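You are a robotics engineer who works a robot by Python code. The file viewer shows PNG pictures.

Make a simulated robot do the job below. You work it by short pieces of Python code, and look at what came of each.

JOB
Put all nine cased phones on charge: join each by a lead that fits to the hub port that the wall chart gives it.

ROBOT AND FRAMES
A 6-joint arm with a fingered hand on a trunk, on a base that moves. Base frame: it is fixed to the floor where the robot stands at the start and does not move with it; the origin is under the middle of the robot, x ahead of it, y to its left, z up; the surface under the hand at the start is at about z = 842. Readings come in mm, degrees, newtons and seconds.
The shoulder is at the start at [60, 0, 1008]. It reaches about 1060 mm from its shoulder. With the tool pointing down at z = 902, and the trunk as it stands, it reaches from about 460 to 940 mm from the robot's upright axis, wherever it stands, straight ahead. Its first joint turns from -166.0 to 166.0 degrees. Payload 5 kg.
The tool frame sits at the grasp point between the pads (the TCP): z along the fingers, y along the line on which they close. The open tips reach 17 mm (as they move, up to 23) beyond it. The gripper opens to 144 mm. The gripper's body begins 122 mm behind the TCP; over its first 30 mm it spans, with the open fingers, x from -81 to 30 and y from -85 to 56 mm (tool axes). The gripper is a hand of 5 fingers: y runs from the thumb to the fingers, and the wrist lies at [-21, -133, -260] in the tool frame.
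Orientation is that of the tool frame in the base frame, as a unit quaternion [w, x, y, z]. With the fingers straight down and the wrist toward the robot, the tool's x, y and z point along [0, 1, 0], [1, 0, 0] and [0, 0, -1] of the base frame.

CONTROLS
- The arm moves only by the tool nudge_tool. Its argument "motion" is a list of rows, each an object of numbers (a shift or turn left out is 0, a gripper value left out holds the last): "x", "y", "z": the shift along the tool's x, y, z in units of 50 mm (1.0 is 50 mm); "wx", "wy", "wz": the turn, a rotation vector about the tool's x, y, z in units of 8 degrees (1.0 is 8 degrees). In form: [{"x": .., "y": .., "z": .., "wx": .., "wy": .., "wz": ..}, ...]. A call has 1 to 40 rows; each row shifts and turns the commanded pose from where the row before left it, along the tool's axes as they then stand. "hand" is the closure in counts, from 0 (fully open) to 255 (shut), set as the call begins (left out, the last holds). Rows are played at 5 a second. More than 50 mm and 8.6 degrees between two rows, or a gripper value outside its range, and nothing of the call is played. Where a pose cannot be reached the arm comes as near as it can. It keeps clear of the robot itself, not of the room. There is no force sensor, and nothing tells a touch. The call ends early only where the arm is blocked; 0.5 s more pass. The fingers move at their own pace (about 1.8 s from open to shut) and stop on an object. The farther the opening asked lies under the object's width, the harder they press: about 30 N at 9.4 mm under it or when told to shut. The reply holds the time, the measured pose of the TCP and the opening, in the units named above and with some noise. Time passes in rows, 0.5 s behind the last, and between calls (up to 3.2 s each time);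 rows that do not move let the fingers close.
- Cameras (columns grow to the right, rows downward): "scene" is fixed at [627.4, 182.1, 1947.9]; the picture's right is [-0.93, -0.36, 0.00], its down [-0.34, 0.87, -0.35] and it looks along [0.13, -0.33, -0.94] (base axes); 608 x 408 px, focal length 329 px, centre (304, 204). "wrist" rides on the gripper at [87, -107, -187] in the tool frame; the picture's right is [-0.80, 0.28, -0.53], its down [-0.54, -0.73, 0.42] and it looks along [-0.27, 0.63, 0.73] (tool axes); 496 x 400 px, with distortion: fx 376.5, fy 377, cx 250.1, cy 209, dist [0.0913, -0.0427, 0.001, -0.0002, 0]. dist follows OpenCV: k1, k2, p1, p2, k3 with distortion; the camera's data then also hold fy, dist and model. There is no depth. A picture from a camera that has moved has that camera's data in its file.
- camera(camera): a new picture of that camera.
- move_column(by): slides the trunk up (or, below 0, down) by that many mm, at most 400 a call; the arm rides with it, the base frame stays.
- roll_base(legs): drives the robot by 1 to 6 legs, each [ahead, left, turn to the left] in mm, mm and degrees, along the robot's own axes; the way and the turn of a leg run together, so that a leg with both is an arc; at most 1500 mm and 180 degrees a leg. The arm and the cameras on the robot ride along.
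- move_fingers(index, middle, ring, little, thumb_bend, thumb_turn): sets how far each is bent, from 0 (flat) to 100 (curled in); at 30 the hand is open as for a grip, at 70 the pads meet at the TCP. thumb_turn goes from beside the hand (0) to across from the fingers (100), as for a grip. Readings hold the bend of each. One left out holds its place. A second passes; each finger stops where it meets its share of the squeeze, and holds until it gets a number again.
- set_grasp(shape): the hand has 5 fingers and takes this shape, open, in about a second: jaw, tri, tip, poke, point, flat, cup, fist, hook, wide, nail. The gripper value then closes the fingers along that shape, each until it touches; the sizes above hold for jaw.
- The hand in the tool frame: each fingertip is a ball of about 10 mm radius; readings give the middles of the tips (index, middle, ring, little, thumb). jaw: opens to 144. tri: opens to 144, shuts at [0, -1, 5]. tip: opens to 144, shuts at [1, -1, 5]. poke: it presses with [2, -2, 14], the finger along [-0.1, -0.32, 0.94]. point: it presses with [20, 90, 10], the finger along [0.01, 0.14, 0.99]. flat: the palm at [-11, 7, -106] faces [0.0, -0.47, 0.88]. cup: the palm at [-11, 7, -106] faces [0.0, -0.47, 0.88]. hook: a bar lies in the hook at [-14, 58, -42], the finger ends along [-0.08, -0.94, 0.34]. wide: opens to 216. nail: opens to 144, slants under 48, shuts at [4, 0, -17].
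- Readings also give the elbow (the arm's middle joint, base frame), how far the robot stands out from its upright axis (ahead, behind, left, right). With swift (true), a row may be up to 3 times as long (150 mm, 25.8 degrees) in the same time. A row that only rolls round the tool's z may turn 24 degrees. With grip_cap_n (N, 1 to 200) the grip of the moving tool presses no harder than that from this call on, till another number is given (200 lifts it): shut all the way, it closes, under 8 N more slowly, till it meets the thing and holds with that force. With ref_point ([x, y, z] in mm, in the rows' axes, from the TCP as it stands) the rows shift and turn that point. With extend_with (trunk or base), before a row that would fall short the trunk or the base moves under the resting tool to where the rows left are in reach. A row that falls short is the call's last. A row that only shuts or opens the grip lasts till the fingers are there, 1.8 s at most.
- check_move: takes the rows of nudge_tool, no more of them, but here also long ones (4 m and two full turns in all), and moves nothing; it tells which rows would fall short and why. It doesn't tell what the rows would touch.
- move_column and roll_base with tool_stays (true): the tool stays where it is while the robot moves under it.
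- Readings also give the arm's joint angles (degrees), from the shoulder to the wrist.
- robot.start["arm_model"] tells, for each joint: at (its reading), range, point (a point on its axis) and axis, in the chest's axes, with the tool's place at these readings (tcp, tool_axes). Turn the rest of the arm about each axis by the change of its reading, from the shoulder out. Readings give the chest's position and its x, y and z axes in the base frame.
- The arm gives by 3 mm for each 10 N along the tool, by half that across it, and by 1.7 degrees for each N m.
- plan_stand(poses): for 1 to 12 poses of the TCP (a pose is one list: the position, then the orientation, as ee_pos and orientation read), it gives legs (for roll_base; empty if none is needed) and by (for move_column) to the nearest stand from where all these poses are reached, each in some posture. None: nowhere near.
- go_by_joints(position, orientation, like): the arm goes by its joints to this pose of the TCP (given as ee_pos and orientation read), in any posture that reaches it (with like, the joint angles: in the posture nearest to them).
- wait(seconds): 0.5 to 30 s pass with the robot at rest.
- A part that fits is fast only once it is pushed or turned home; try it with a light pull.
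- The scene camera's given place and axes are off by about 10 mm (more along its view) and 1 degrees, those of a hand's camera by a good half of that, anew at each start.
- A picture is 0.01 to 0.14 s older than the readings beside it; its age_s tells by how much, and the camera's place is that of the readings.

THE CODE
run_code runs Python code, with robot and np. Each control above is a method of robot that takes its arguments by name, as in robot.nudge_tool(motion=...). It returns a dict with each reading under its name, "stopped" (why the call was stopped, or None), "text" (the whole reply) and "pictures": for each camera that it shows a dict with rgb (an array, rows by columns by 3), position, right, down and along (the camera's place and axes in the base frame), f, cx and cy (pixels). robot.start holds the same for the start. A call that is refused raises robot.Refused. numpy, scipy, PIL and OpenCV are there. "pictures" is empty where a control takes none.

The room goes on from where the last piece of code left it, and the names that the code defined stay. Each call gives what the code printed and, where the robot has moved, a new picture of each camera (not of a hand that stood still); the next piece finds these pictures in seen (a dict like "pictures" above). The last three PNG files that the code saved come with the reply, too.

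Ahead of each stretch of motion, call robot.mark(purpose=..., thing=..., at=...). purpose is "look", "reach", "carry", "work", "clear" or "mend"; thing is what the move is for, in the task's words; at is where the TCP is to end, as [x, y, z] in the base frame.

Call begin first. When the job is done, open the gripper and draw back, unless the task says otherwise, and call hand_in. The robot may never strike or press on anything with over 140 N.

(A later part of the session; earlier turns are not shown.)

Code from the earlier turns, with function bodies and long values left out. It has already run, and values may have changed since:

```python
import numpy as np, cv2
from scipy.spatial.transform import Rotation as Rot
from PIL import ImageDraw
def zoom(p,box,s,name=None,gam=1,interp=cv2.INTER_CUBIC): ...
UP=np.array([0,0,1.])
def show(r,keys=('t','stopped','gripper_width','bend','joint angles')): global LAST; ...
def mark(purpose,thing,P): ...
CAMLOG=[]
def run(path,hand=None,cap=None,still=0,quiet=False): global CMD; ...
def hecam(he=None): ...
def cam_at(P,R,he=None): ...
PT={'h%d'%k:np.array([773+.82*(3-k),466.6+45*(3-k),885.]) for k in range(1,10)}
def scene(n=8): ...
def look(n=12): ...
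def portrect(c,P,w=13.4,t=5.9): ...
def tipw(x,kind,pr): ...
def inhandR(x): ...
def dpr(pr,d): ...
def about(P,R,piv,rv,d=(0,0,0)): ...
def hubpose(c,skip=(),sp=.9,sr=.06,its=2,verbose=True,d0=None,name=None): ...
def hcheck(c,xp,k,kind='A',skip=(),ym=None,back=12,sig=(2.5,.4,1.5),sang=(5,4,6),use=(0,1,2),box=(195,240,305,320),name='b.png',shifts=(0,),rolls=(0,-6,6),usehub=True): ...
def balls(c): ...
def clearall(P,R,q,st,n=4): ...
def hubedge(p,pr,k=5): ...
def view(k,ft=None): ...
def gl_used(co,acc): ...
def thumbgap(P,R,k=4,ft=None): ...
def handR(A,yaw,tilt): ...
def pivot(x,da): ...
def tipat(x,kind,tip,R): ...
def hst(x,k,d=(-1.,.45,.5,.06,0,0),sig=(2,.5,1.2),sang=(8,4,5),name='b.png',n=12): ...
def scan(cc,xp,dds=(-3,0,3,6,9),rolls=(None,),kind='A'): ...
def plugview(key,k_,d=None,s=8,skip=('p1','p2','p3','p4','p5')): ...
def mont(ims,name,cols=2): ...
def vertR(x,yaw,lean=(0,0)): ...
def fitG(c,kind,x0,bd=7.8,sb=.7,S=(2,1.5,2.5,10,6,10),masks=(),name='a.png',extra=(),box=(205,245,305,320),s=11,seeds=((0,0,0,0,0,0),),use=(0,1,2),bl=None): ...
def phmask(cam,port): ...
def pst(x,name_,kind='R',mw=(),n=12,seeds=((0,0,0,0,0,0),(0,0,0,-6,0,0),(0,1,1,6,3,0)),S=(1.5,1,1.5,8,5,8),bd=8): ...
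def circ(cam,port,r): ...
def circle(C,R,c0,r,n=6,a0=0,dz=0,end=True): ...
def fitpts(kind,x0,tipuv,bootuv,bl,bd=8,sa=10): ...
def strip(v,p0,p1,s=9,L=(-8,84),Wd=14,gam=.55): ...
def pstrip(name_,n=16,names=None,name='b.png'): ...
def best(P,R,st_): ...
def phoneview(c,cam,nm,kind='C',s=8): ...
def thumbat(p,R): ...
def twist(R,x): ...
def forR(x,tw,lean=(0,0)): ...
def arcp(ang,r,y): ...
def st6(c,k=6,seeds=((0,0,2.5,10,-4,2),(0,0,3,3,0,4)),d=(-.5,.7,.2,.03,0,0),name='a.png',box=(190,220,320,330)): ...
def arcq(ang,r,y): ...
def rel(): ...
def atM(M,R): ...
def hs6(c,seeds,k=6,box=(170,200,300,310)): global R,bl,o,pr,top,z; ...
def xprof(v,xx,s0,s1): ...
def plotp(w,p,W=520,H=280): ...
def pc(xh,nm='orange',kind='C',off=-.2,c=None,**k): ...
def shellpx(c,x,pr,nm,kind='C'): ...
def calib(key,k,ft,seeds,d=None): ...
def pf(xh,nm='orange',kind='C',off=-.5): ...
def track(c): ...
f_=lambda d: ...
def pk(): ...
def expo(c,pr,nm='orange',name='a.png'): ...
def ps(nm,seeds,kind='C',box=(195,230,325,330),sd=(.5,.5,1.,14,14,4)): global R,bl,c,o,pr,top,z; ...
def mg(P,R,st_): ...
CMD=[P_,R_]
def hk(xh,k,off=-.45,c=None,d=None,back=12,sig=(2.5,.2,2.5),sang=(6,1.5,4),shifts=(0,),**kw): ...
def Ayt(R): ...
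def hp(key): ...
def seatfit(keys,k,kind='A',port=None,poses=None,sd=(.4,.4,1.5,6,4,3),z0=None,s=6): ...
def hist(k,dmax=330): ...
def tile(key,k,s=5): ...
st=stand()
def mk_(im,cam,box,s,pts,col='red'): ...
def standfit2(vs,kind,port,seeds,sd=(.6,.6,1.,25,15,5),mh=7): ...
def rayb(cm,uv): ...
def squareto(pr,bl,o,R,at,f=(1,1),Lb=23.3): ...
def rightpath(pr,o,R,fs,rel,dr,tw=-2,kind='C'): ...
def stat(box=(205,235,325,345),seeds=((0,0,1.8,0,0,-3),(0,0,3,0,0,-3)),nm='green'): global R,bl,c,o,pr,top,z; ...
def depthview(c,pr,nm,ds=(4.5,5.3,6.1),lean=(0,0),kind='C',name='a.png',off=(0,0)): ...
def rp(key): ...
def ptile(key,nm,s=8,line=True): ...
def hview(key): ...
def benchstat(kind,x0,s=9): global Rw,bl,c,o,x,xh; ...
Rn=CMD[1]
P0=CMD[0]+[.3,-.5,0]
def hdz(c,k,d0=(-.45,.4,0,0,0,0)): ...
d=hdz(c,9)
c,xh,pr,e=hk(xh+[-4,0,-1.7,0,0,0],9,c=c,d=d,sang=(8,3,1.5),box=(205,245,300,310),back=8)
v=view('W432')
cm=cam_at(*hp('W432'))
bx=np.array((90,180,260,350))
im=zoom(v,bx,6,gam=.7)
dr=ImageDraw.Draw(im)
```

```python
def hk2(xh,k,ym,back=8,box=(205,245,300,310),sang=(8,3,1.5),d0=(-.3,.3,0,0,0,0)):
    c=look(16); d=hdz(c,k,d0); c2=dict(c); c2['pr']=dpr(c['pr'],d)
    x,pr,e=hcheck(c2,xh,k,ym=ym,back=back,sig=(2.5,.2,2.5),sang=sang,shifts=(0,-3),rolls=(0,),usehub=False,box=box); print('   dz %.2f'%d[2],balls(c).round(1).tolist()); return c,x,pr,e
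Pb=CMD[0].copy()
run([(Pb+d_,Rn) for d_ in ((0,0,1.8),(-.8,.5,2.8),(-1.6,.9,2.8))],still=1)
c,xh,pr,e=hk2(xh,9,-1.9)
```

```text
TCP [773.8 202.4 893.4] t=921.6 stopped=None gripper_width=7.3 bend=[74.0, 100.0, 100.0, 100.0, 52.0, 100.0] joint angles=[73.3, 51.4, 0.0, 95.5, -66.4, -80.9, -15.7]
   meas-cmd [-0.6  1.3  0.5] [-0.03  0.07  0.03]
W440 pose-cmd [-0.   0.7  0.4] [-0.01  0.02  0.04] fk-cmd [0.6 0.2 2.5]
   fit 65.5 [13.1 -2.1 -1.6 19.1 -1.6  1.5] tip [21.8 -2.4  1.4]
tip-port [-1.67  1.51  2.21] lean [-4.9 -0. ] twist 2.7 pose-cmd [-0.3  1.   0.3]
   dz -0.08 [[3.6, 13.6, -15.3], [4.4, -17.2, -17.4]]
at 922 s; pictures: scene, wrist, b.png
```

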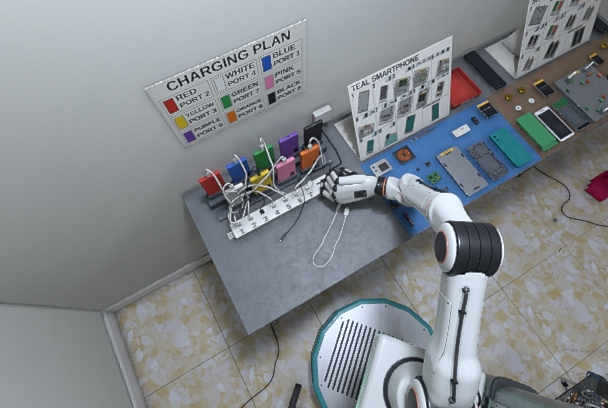

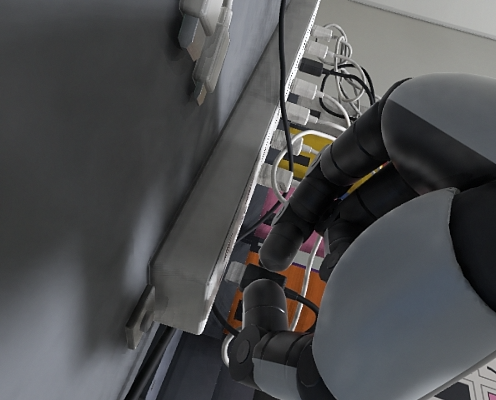

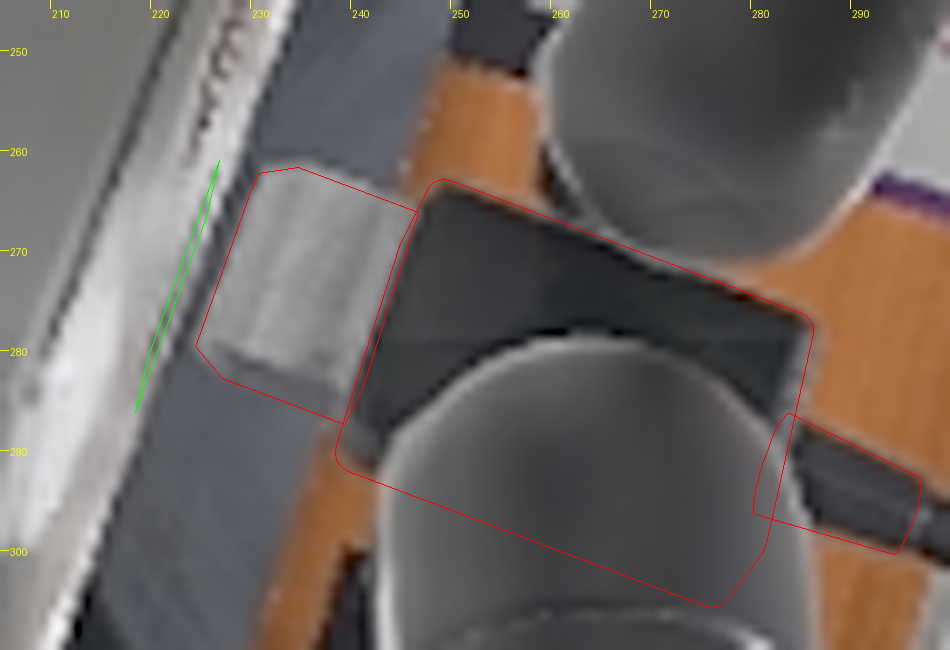

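```python
Pb=CMD[0].copy()
run([(Pb+d_,Rn) for d_ in ((.9,-.8,-.6),(1,-.8,-1.6))],still=1)
c,xh,pr,e=hk2(xh,9,-1.9)
```

```text
TCP [775.  202.6 893.4] t=922.4 stopped=None gripper_width=7.7 bend=[74.0, 100.0, 100.0, 100.0, 52.0, 100.0] joint angles=[73.3, 51.8, 0.0, 95.1, -66.5, -80.9, -15.6]
   meas-cmd [-0.4  2.3  2.1] [-0.03  0.07  0.03]
W441 pose-cmd [0.1 1.  0.8] [-0.07 -0.01  0.02] fk-cmd [0.3 0.5 1.7]
   fit 51.8 [13.4 -2.1 -2.4 16.6 -1.8  1.1] tip [22.2 -2.4  0.2]
tip-port [-1.7   0.93  0.51] lean [-7.3 -0.4] twist 3.2 pose-cmd [-0.2  1.3  0.2]
   dz -0.61 [[3.7, 13.7, -15.3], [5.5, -16.5, -18.3]]
at 923 s; pictures: scene, wrist, b.png
```

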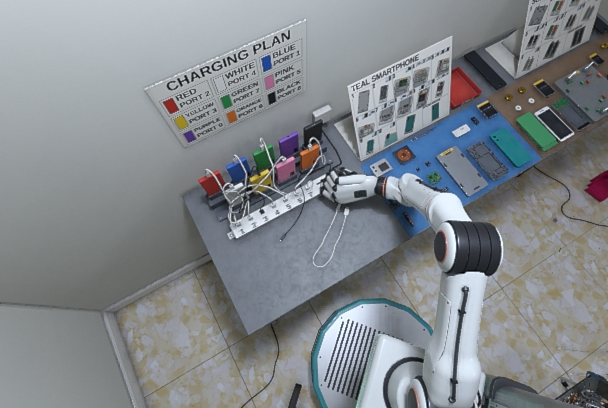

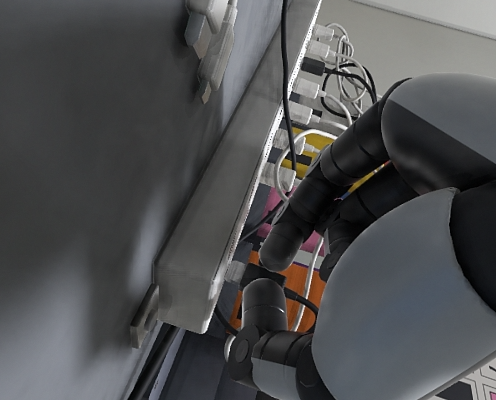

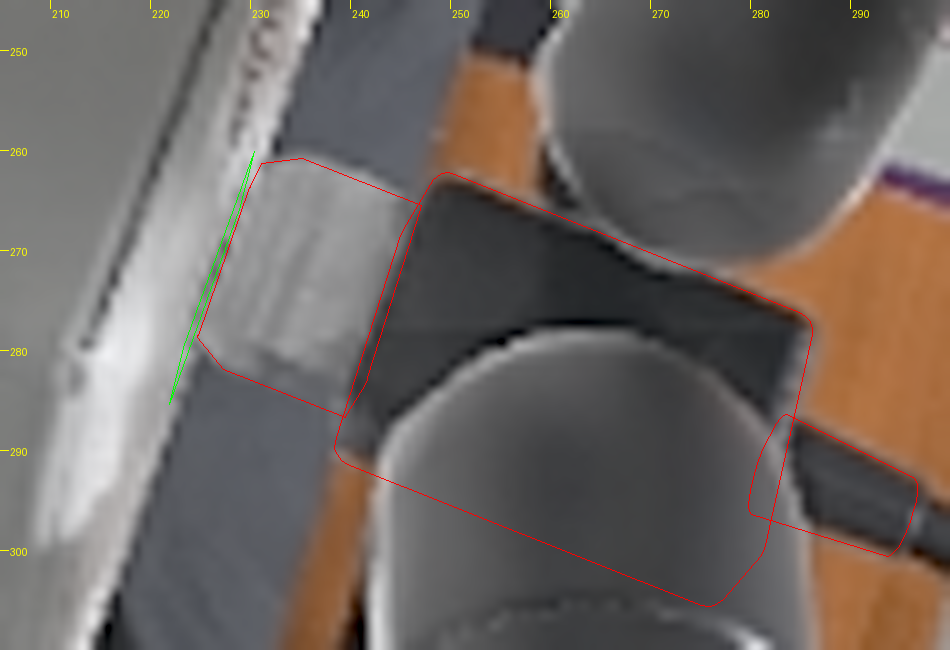

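```python
Pb=CMD[0].copy()
run([(Pb+d_,Rn) for d_ in ((1.1,-.6,-.1),(1.3,-.7,-.9),(1.4,-.7,-1.7),(1.4,-.7,-2.4))],still=1)
c,xh,pr,e=hk2(xh,9,-1.9)
```

```text
TCP [774.5 199.8 890.7] t=924.1 stopped=None gripper_width=7.4 bend=[74.0, 100.0, 100.0, 100.0, 53.0, 100.0] joint angles=[73.3, 52.2, 0.0, 94.8, -66.5, -80.9, -15.6]
   meas-cmd [-2.4  0.2  1.8] [-0.03  0.07  0.03]
W442 pose-cmd [-1.5  0.6  1.2] [-0.04  0.05  0.07] fk-cmd [-0.7  0.9  1.3]
   fit 52.6 [12.1 -2.3 -2.3 19.6 -2.8  1.1] tip [20.7 -2.7  0.8]
tip-port [-0.92 -0.48  0.09] lean [-4.4 -1.2] twist 3.2 pose-cmd [-1.8  0.9  1. ]
   dz -0.22 [[4.0, 14.0, -15.3], [4.1, -15.5, -17.5]]
at 924 s; pictures: scene, wrist, b.png
```

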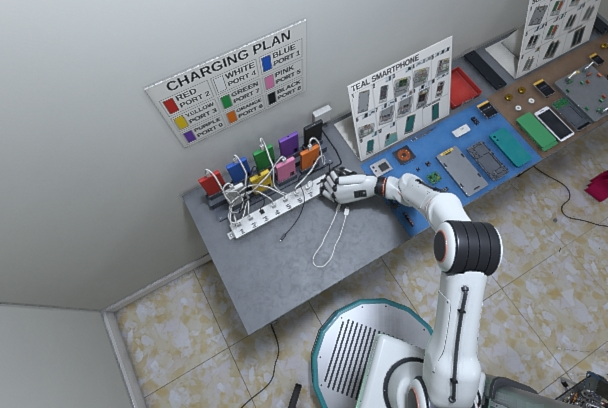

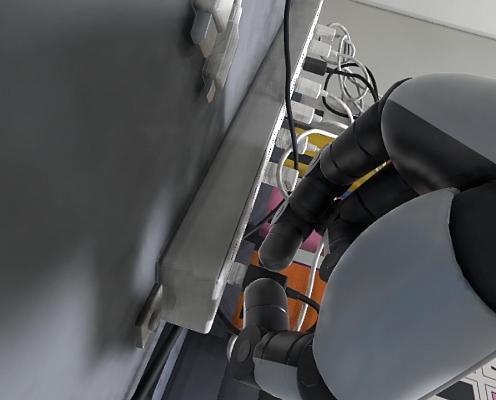

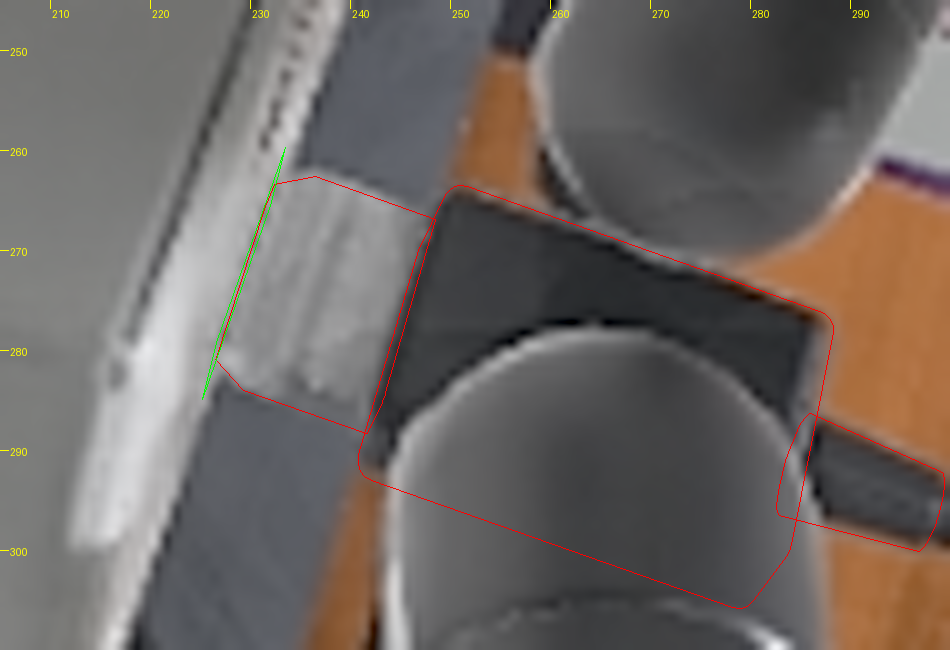

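```python
Pb=CMD[0].copy()
run([(Pb+d_,Rn) for d_ in ((0,.3,1.3),(0,.7,2.3))],still=1)
c,xh,pr,e=hk2(xh,9,-1.9)
mont([plotp(*xprof(c,xh,2.5,7)),plotp(*xprof(c,xh,-3.5,-1))],'a.png')
```

```text
TCP [776.7 202.3 891.2] t=925.0 stopped=None gripper_width=7.4 bend=[74.0, 100.0, 100.0, 100.0, 53.0, 100.0] joint angles=[73.2, 52.0, 0.0, 94.8, -66.5, -80.8, -15.5]
   meas-cmd [-0.1  2.  -0. ] [-0.03  0.07  0.03]
W443 pose-cmd [-0.2  0.9 -0.4] [-0.03  0.03 -0.02] fk-cmd [0.4 0.6 1. ]
   fit 51.0 [12.4 -2.1 -2.3 16.8 -2.1  1. ] tip [21.2 -2.5  0.3]
tip-port [-0.16  0.82  0.52] lean [-7.2 -0.7] twist 3.2 pose-cmd [-0.5  1.2 -0.6]
   dz -0.21 [[3.7, 13.8, -15.3], [5.0, -15.9, -17.2]]
at 925 s; pictures: scene, wrist, b.png, a.png
```

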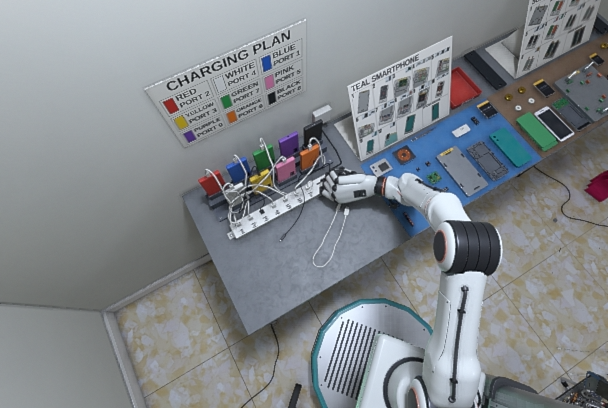

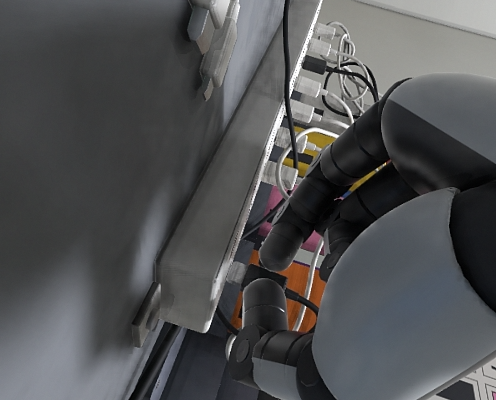

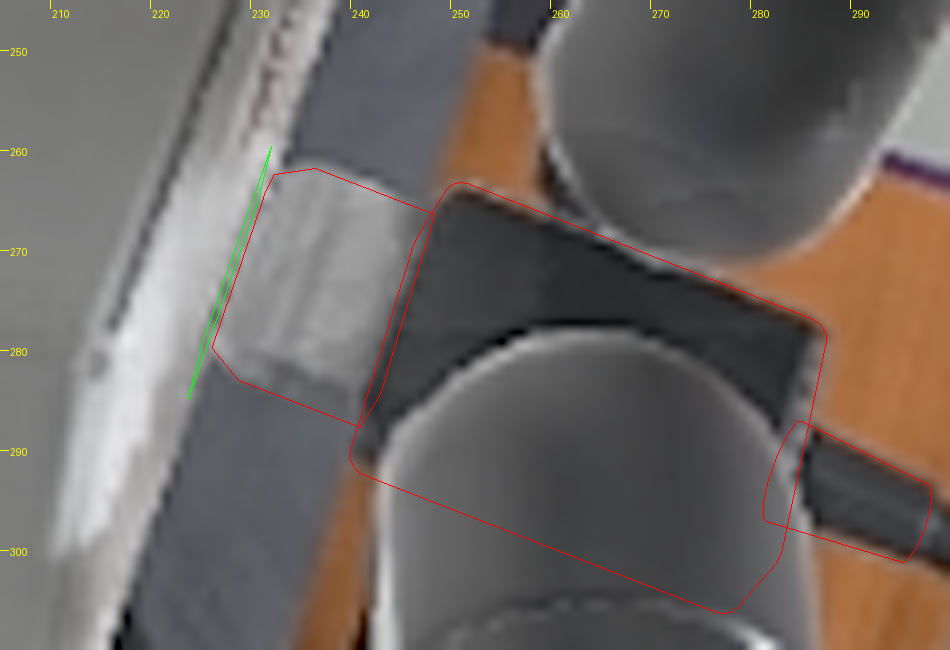

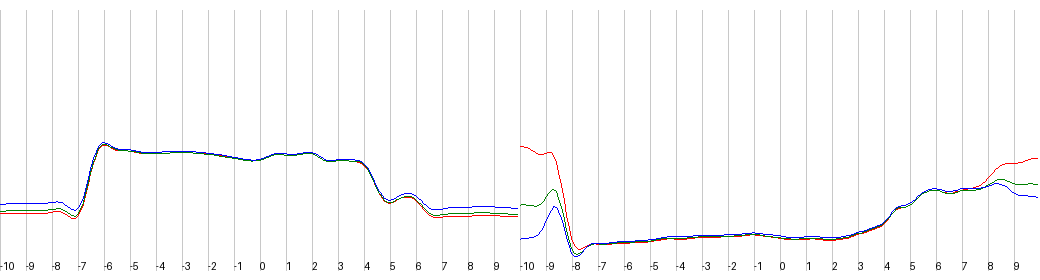

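```python
Pb=CMD[0].copy()
run([(Pb+d_,Rn) for d_ in ((.1,-.4,-.8),(.1,-.5,-1.7),(.1,-.5,-2.6))],still=1)
c,xh,pr,e=hk2(xh,9,-1.9)
```

```text
TCP [776.  201.1 889.9] t=926.3 stopped=None gripper_width=6.9 bend=[74.0, 100.0, 100.0, 100.0, 52.0, 100.0] joint angles=[73.3, 52.1, 0.0, 94.8, -66.5, -80.9, -15.6]
   meas-cmd [-1.   1.3  1.3] [-0.03  0.07  0.03]
W444 pose-cmd [-0.9  0.3  1.6] [-0.05  0.05  0.03] fk-cmd [-0.4  0.5  2.8]
   fit 54.4 [11.8 -2.3 -1.8 17.1 -3.2  1. ] tip [20.6 -2.8  0.9]
tip-port [-0.   -0.7   0.13] lean [-6.8 -1.8] twist 3.4 pose-cmd [-1.2  0.6  1.3]
   dz -0.32 [[3.8, 13.6, -15.3], [4.4, -17.1, -17.4]]
at 926 s; pictures: scene, wrist, b.png
```

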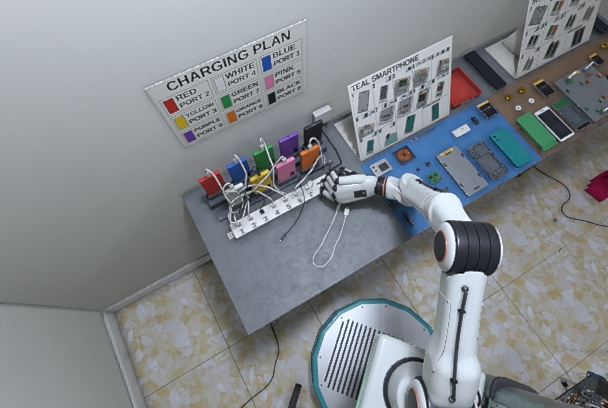

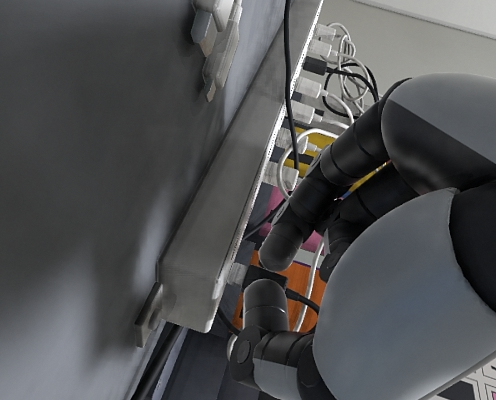

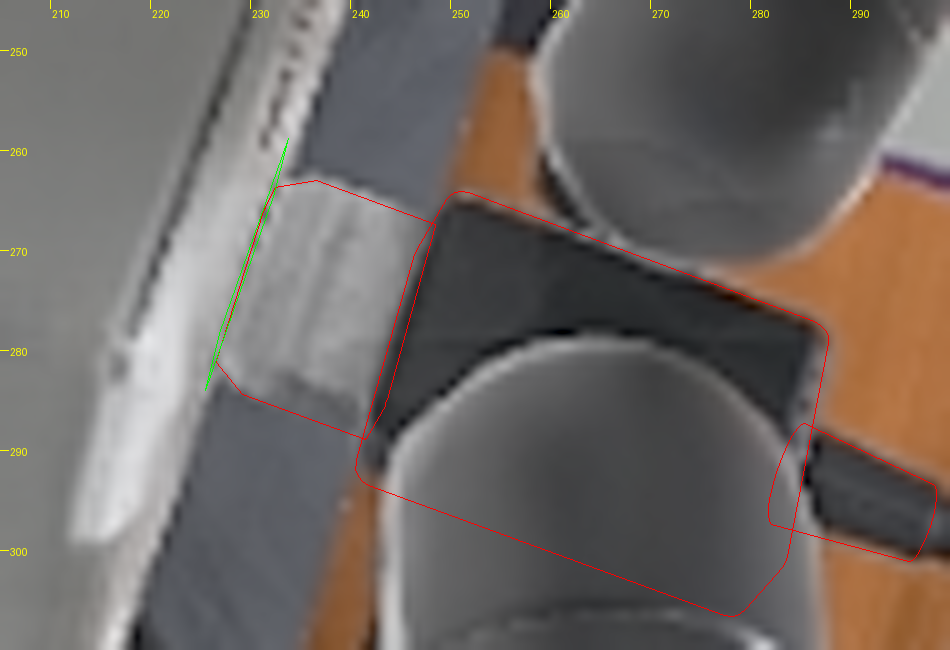

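```python
t=hecam()
def theta(x):
    v=inhandR(x).T@(t['position']-x[:3]); return np.degrees(np.arctan2(abs(v[1]),abs(v[2]))).round(1)
for r_ in (-10,-5,0,5,10): x_=xh.copy(); x_[5]=r_; print(r_,theta(x_),round(twist(CMD[1],x_),1))
v429=view('W429'); x429=np.array([14.7,-1.7,-1.6,31,1.2,4.7]); print(theta(x429))
v430=view('W430'); x430=np.array([15.1,-2.2,-1.6,29.6,-1.8,-.4]); v431=view('W431'); x431=np.array([16.6,-2.1,-2.6,17.7,-1.4,-4.5]); v432=view('W432'); x432=np.array([14.8,-1.5,.4,23.5,-1.9,5.1])
ims=[]
for v,x_ in ((v429,x429),(v430,x430),(v431,x431),(v432,x432),(c,xh)): ims+=[plotp(*xprof(v,x_,2.5,6),H=200),plotp(*xprof(v,x_,-3.5,-1.5),H=200)]
mont(ims,'a.png')
```

```text
-10 18.6 14.3
-5 23.6 9.4
0 28.6 4.4
5 33.6 -0.6
10 38.6 -5.5
33.8
at 926 s; pictures: a.png
```

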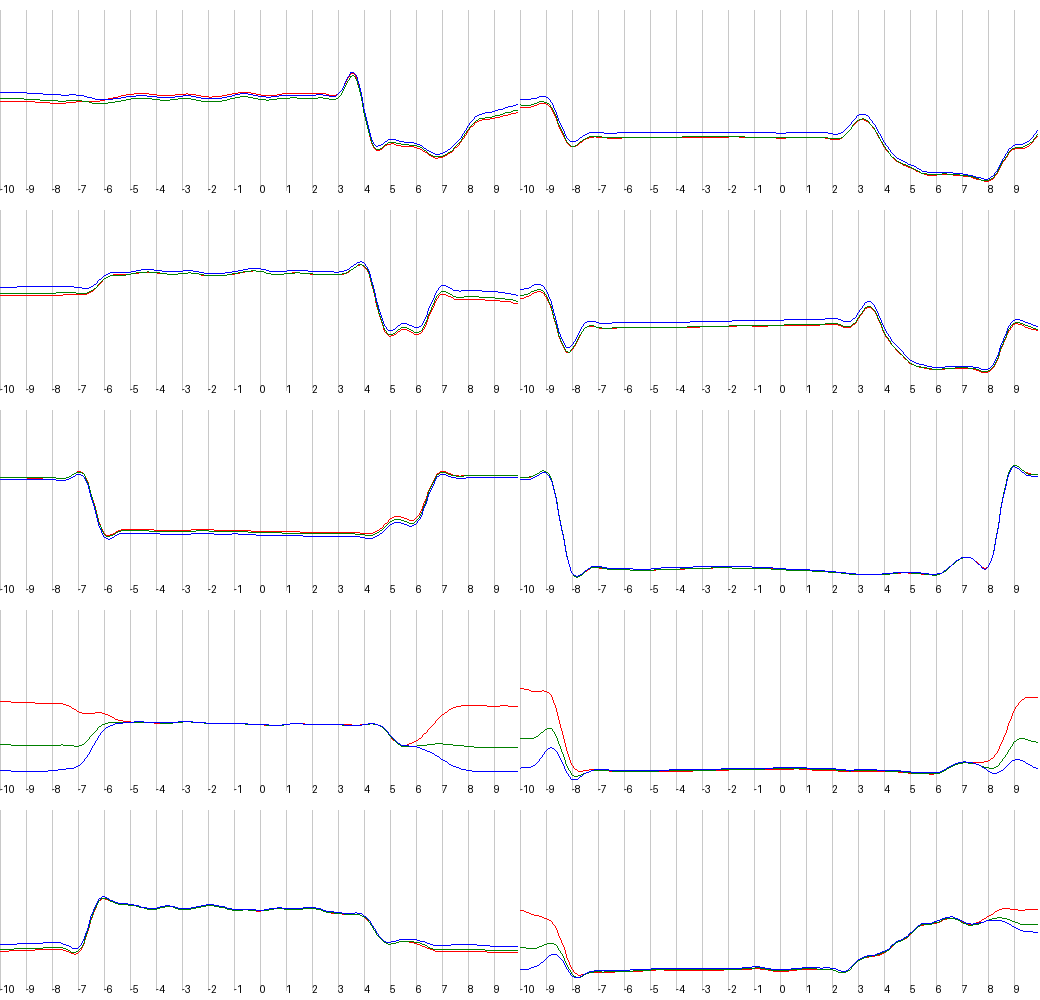

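```python
xh[5]=-4; Pb,Rb=CMD[0].copy(),CMD[1].copy(); piv=tipw(xh,'A',CMD)
run([about(Pb,Rb,piv,(0,b,a),d_) for a,b,d_ in ((-2.5,0,(-.1,.1,.9)),(-6,0,(-.3,.3,1.3)),(-8.3,0,(-.3,.3,1)),(-8.3,0,(-.3,.3,0)),(-8.3,0,(-.3,.3,-.8)))],still=1); Rn=CMD[1]
c,xh,pr,e=hk2(xh,9,-1.9)
```

```text
TCP [776.6 200.6 889.3] t=927.8 stopped=None gripper_width=7.7 bend=[74.0, 100.0, 100.0, 100.0, 52.0, 100.0] joint angles=[71.5, 49.2, 0.0, 101.7, -58.0, -75.2, -22.6]
   meas-cmd [-0.3  1.6  1.5] [-0.17 -0.28  0.28]
W445 pose-cmd [0.  1.3 1.7] [-0.11 -0.29  0.33] fk-cmd [0.6 1.2 2.2]
   fit 53.7 [11.1 -2.2 -2.4 14.7 -2.4 -3.6] tip [20.  -2.6 -0. ]
tip-port [0.17 0.84 0.31] lean [-9.   0.1] twist 0.0 pose-cmd [-0.3  1.6  1.4]
   dz -0.26 [[3.7, 13.9, -15.3], [4.0, -16.0, -16.9]]
at 928 s; pictures: scene, wrist, b.png
```

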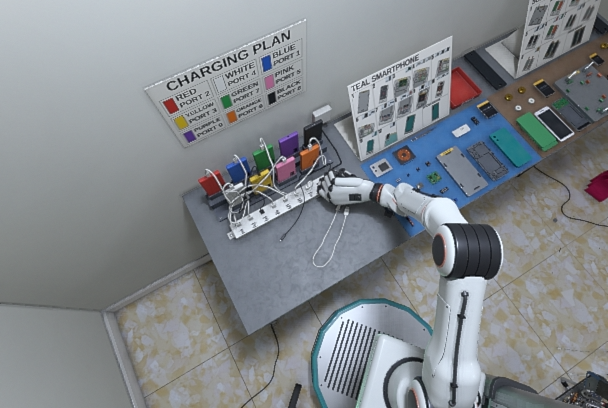

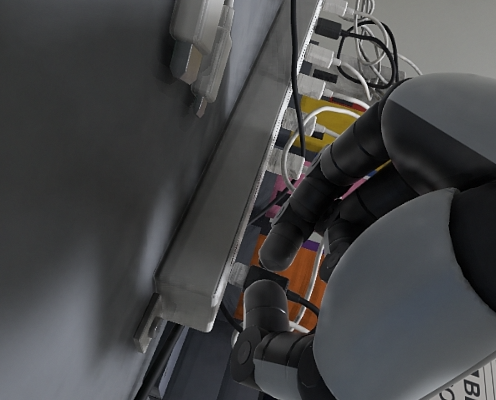

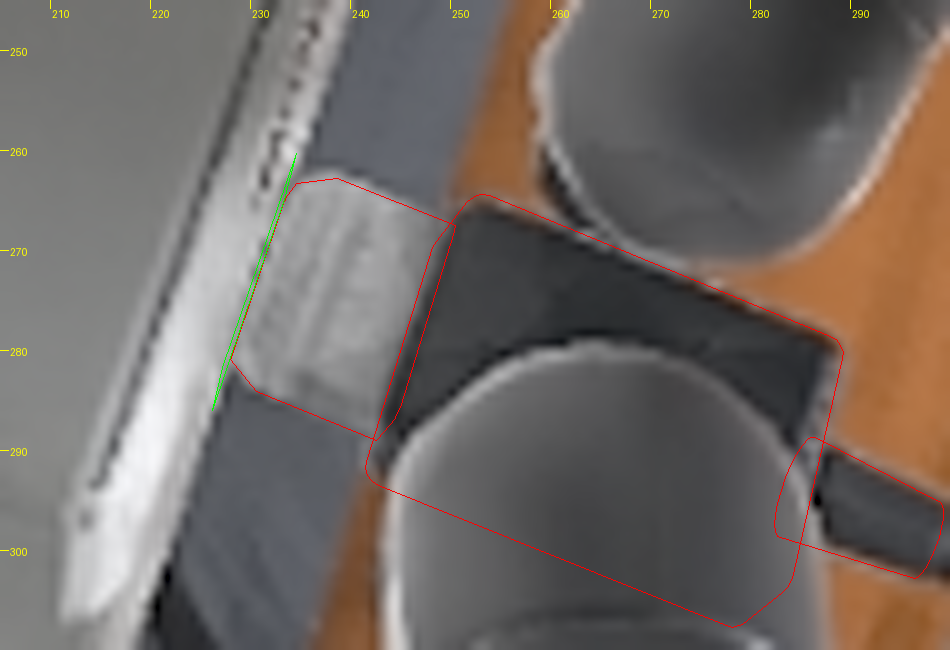

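```python
Pb=CMD[0].copy()
run([(Pb+d_,Rn) for d_ in ((-.1,-.5,1),(-.2,-1.1,1.1),(-.2,-1.2,.3),(-.2,-1.2,-.4))],still=1)
c,xh,pr,e=hk2(xh,9,-1.9)
```

```text
TCP [776.6 198.3 889.4] t=929.4 stopped=None gripper_width=7.2 bend=[74.0, 100.0, 100.0, 100.0, 52.0, 100.0] joint angles=[71.6, 49.2, 0.0, 101.5, -58.1, -75.3, -22.5]
   meas-cmd [-0.2  0.4  2. ] [-0.17 -0.28  0.28]
W446 pose-cmd [0.2 0.3 1.9] [-0.15 -0.26  0.32] fk-cmd [1.5 1.  3.9]
   fit 59.1 [11.3 -2.2 -2.7 13.1 -2.3 -3.1] tip [20.3 -2.5 -0.7]
tip-port [-0.49 -1.31  0.57] lean [-10.5   0.3] twist -0.5 pose-cmd [-0.1  0.6  2.1]
   dz 0.20 [[4.4, 13.1, -14.9], [4.3, -15.9, -16.9]]
at 929 s; pictures: scene, wrist, b.png
```

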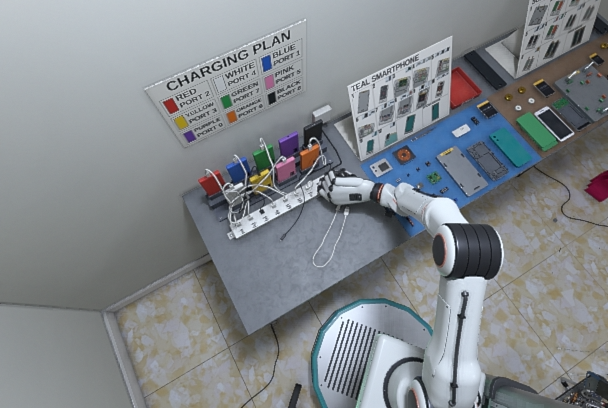

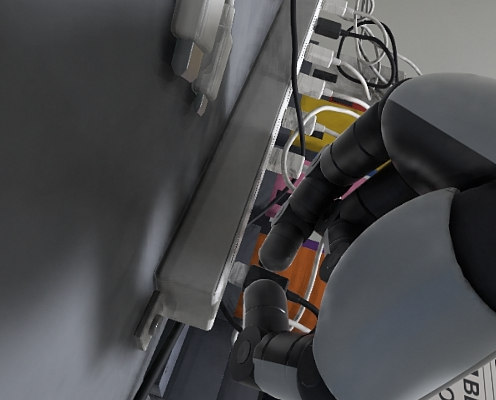

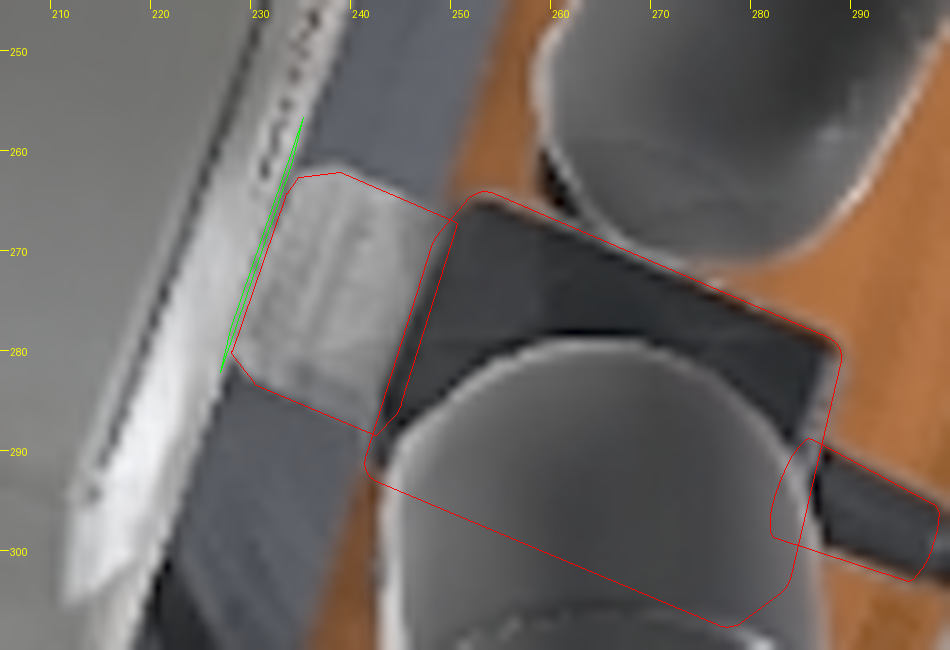

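```python
Pb=CMD[0].copy()
run([(Pb+d_,Rn) for d_ in ((0,0,-.8),(0,0,-1.6))],still=1)
c,xh,pr,e=hk2(xh,9,-1.9)
```

```text
TCP [776.8 198.3 889.2] t=930.1 stopped=None gripper_width=7.3 bend=[74.0, 100.0, 100.0, 100.0, 52.0, 100.0] joint angles=[71.6, 49.4, 0.0, 101.4, -58.1, -75.4, -22.6]
   meas-cmd [0.1 0.5 3.4] [-0.2  -0.39  0.39]
W447 pose-cmd [0.4 0.3 3.3] [-0.18 -0.36  0.39] fk-cmd [1.5 1.4 4.1]
   fit 58.4 [11.2 -2.2 -2.8 12.9 -2.8 -2.6] tip [20.2 -2.7 -0.8]
tip-port [-0.41 -1.43  0.61] lean [-10.7  -0.2] twist -0.8 pose-cmd [0.1 0.6 3.6]
   dz 0.33 [[4.1, 14.1, -15.3], [4.5, -16.2, -17.8]]
at 930 s; pictures: scene, wrist, b.png
```

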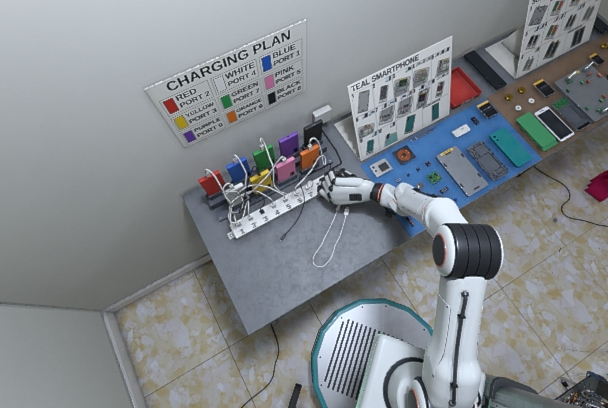

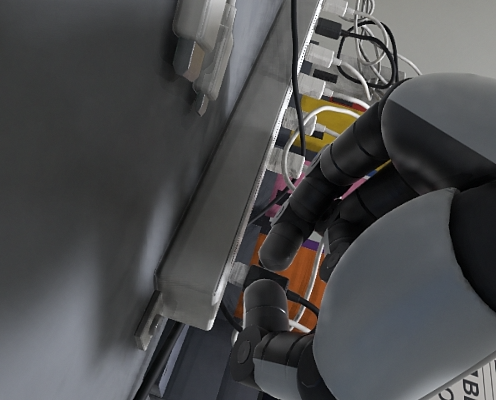

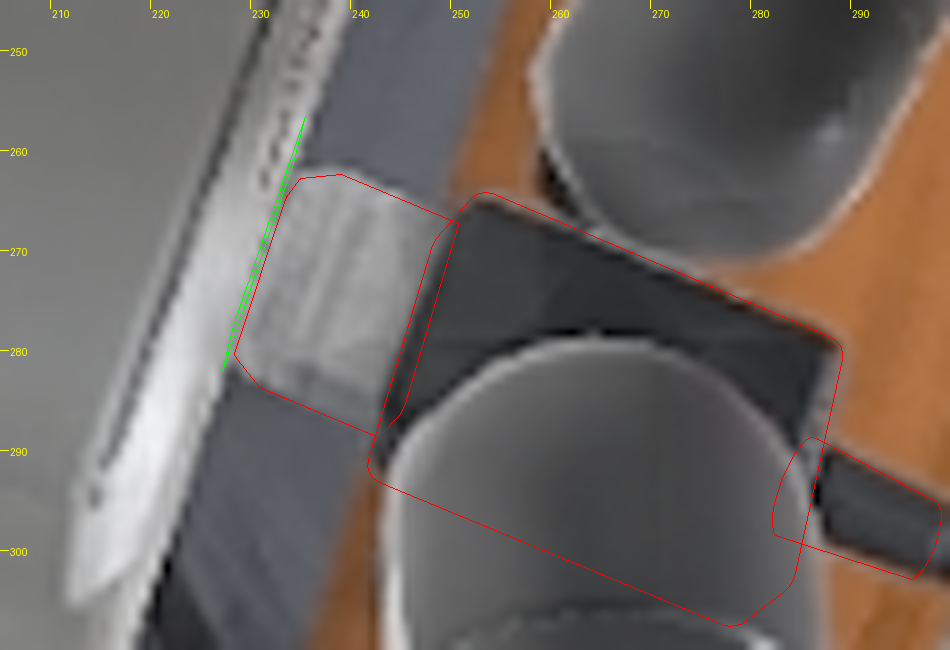

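```python
print(LAST['text'])
t=hecam()
for i,(p,R,pm,Rm,_) in enumerate(CAMLOG):
    L=pm+Rm@t['position']
    if L[2]<886: print(i,L.round(0),'lag',(pm-p).round(1),np.degrees(Rot.from_matrix(Rm@R.T).as_rotvec()).round(2))
sc=scene(24); box=np.array((305,150,425,230)); zoom(sc,box,9,'a.png')
print(clearall(CMD[0],CMD[1],LAST['joint angles'],st,8))
```

```text
t: 930.1
ee_pos: [732.5, -325.8, 889.2]
orientation: [0.514, 0.315, 0.775, -0.19]
gripper_width: 7.3
shape: nail
bend: [74.0, 100.0, 100.0, 100.0, 52.0, 100.0]
fingertips: [[4.5, 14.3, -15.3], [-11.4, -3.4, -84.4], [-36.1, -5.6, -93.2], [-52.8, -7.7, -99.9], [3.9, -16.6, -17.8]]
joint angles: [71.6, 49.4, 0.0, 101.4, -58.1, -75.4, -22.6]
elbow: [394.2, -44.7, 1346.8]
joints allow a turn about the tool's z of: [240.0, -90.0]
trunk travel left (down, up): [-557.0, 33.0]
robot x, y, heading: [239.3, 232.2, 0.5]
stands out: [511.0, 319.0, 319.0, 600.0]
chest position: [239.3, 231.2, 1147.7]
chest axes: [[0.9999, 0.0107, -0.0001], [-0.0107, 0.9999, 0.0009], [0.0001, -0.0009, 1.0]]
14 [586. 459. 885.] lag [ 0.8 -0.8  0.8] [-0.12 -0.17 -0.03]
15 [583. 459. 883.] lag [-0.2  0.2 -0.9] [-0.09 -0.15  0.12]
16 [583. 456. 882.] lag [-0.1 -0.5 -0. ] [-0.09 -0.15  0.12]
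17 [584. 458. 881.] lag [0.3 1.7 2.4] [-0.18 -0.39  0.19]
18 [582. 457. 880.] lag [-0.9 -0.2 -1.9] [-0.03 -0.14  0.03]
44 [378. 543. 833.] lag [-0.3 -0.1 -1.4] [-0.26 -0.08  0.17]
102 [575. 432. 870.] lag [ 0.4 -0.3 -2.4] [0.07 0.16 0.3 ]
103 [575. 434. 870.] lag [-0.2  1.8 -1.2] [0.09 0.1  0.26]
104 [575. 432. 874.] lag [ 0.3 -0.6  0.5] [-0.23  0.22  0.07]
105 [578. 425. 874.] lag [-0.9  1.3  0.2] [-0.09  0.1  -0.02]
106 [579. 424. 872.] lag [-0.2 -0.1 -2. ] [-0.21  0.16 -0.1 ]
127 [575. 338. 883.] lag [-0.5  0.4  0.1] [-0.21  0.31  0.23]
128 [576. 339. 883.] lag [ 0.   0.8 -0.7] [-0.24  0.41  0.21]
197 [569. 306. 885.] lag [-1.8 -1.7 -0.7] [0.28 0.21 0.44]
198 [569. 308. 883.] lag [-2.4 -0.2  1.9] [0.31 0.22 0.59]
201 [565. 319. 886.] lag [-2.5  0.2  1.4] [0.11 0.08 0.43]
202 [570. 301. 882.] lag [-2.  -0.3  1.3] [-0.03 -0.22  0.44]
203 [574. 296. 883.] lag [-1.1 -0.1  2.2] [ 0.29 -0.04 -0.05]
204 [574. 296. 883.] lag [-1.  -0.2 -0. ] [ 0.29 -0.04 -0.05]
205 [574. 296. 883.] lag [-1.4  0.1 -0.2] [0.22 0.1  0.2 ]
365 [570. 262. 874.] lag [ 0.3 -1.  -0.6] [-0.47  0.12 -0.09]
366 [571. 260. 867.] lag [-0.7  0.9  0.3] [-0.15  0.26  0.03]
367 [573. 252. 869.] lag [-1.2 -0.2  0.7] [-0.26  0.3  -0.12]
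368 [575. 248. 872.] lag [-1.4 -1.3  1.5] [-0.51  0.12 -0.16]
369 [573. 253. 874.] lag [-1.2 -0.9  2.9] [-0.35 -0.13 -0.28]
370 [572. 252. 874.] lag [ 0.  -0.9  0. ] [-0.47 -0.07 -0.36]
371 [571. 253. 873.] lag [-1.5 -0.6 -1.5] [-0.21  0.17 -0.41]
382 [592. 213. 885.] lag [-0.4 -1.9  0.1] [-0.31  0.03  0.06]
512 [590.  84. 885.] lag [ 0.1  0.8 -0.5] [-0.06  0.16  0.02]
513 [589.  85. 885.] lag [0.5 0.2 0.3] [-0.12  0.03 -0.03]
514 [588.  86. 882.] lag [ 0.8  0.7 -1.3] [-0.03  0.07  0.03]
515 [587.  84. 879.] lag [-0.5 -0.6 -0.8] [-0.03  0.07  0.03]
516 [585.  87. 883.] lag [-0.6  1.3  0.5] [-0.03  0.07  0.03]
517 [587.  87. 883.] lag [-0.4  2.3  2.1] [-0.03  0.07  0.03]
518 [586.  84. 880.] lag [-2.4  0.2  1.8] [-0.03  0.07  0.03]
519 [588.  87. 881.] lag [-0.1  2.  -0. ] [-0.03  0.07  0.03]
520 [588.  86. 879.] lag [-1.   1.3  1.3] [-0.03  0.07  0.03]
521 [574. 113. 878.] lag [-0.3  1.6  1.5] [-0.17 -0.28  0.28]
522 [574. 110. 878.] lag [-0.2  0.4  2. ] [-0.17 -0.28  0.28]
523 [574. 110. 877.] lag [0.1 0.5 3.4] [-0.2  -0.39  0.39]
[(8, ('cam', 'table'), [561.0, 104.0, 873.0]), (15, ('knuckle', 'hub'), [739.0, 256.0, 901.0]), (45, ('thumb', 'hub'), [690.0, 149.0, 921.0]), (45, ('knuckle', 'table'), [739.0, 256.0, 901.0]), (50, ('palm', 'hub'), [672.0, 195.0, 958.0]), (55, ('thumb', 'table'), [690.0, 149.0, 921.0]), (57, ('curl2', 'hub'), [747.0, 237.0, 943.0]), (58, ('palm', 'table'), [672.0, 195.0, 958.0])]
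at 930 s; pictures: a.png
```

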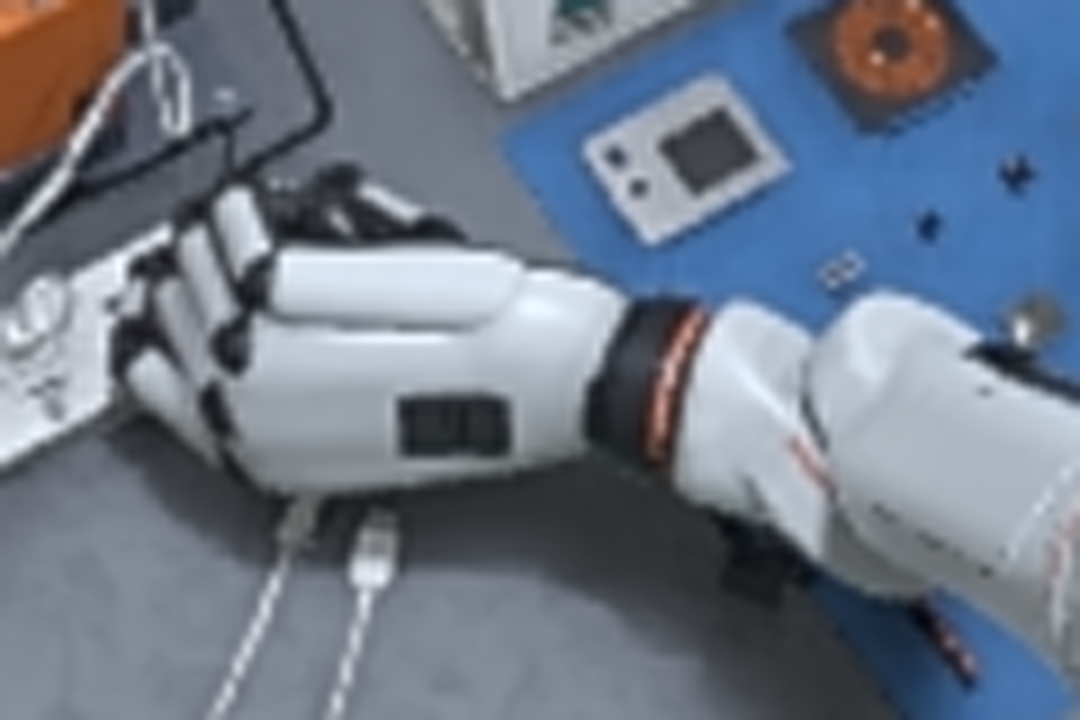

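```python
Pb=CMD[0].copy()
run([(Pb+d_,Rn) for d_ in ((0,0,2.5),(-.6,-.1,4.6),(-2.1,-.3,4.8))],still=1)
c,xh,pr,e=hk2(xh,9,-1.9)
```

```text
TCP [773.8 198.8 890.8] t=931.0 stopped=None gripper_width=6.8 bend=[74.0, 100.0, 100.0, 100.0, 53.0, 100.0] joint angles=[71.8, 48.8, 0.0, 102.1, -58.2, -75.4, -22.6]
   meas-cmd [-0.8  1.3  0.2] [-0.03 -0.07  0.42]
W448 pose-cmd [-0.7  0.7 -0.7] [-0.06 -0.13  0.38] fk-cmd [0.3 1.2 1.6]
   fit 69.8 [11.7 -1.7 -1.9 16.5  0.7 -2. ] tip [20.5 -1.6  0.7]
tip-port [-2.33 -0.31  1.22] lean [-7.   3.1] twist -2.0 pose-cmd [-1.   1.   0.2]
   dz 0.87 [[4.2, 13.8, -15.3], [4.9, -15.9, -16.7]]
at 931 s; pictures: scene, wrist, b.png
```

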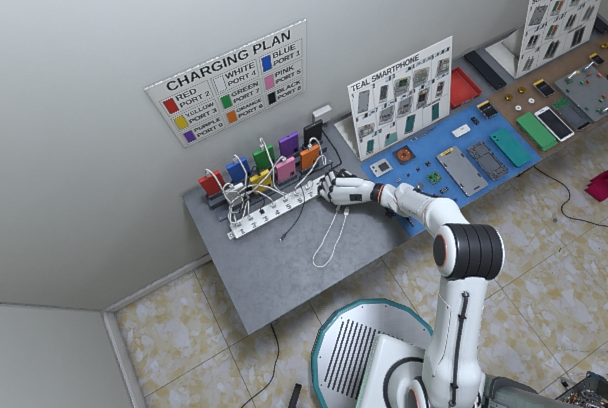

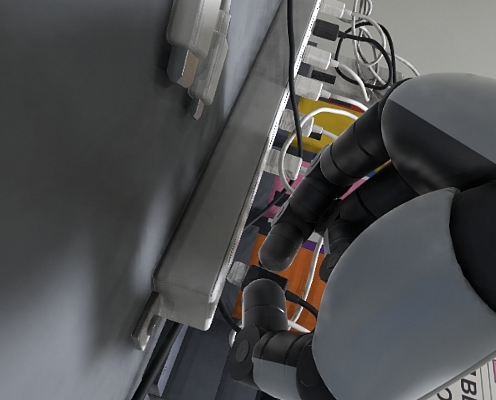

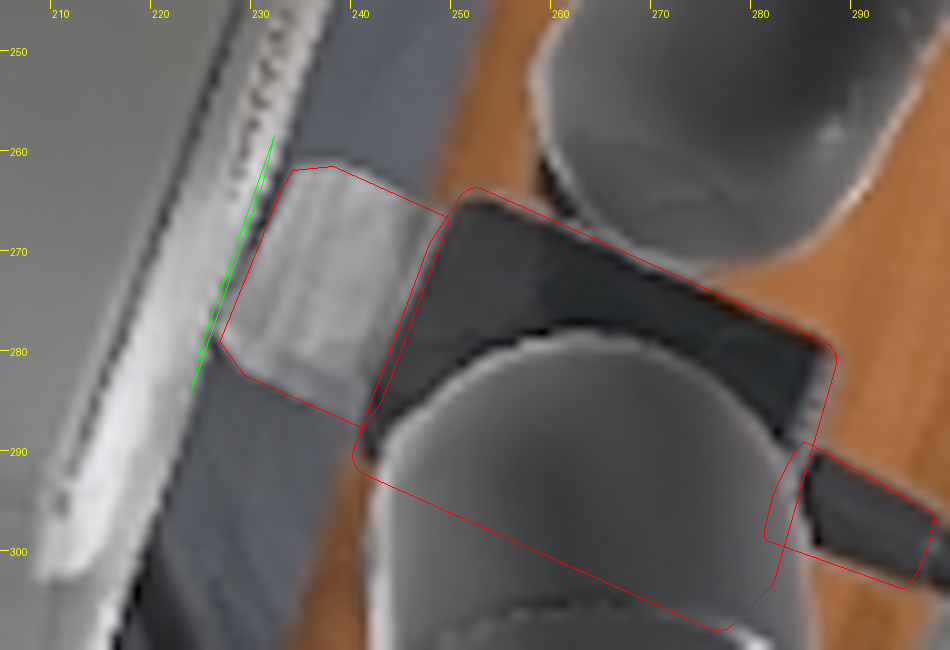

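```python
Pb=CMD[0].copy()
run([(Pb+d_,Rn) for d_ in ((.4,-.6,-1),(.4,-.7,-2.2),(.4,-.7,-3.4))],still=1)
c,xh,pr,e=hk2(xh,9,-1.9)
```

```text
TCP [774.6 198.3 888.3] t=932.3 stopped=None gripper_width=6.9 bend=[74.0, 100.0, 100.0, 100.0, 53.0, 100.0] joint angles=[71.9, 49.3, 0.0, 101.8, -58.1, -75.5, -22.7]
   meas-cmd [-0.4  1.4  1.1] [-0.23 -0.3   0.37]
W449 pose-cmd [-1.   1.2  1.2] [-0.11 -0.25  0.37] fk-cmd [-0.   0.6  1.6]
   fit 56.1 [11.4 -1.7 -2.4 14.3  1.4 -1.2] tip [20.3 -1.5 -0.2]
tip-port [-2.86 -0.35 -1.11] lean [-9.1  3.9] twist -2.9 pose-cmd [-1.3  1.5  0.8]
   dz -0.41 [[4.0, 13.8, -15.3], [4.8, -15.8, -16.7]]
at 932 s; pictures: scene, wrist, b.png
```

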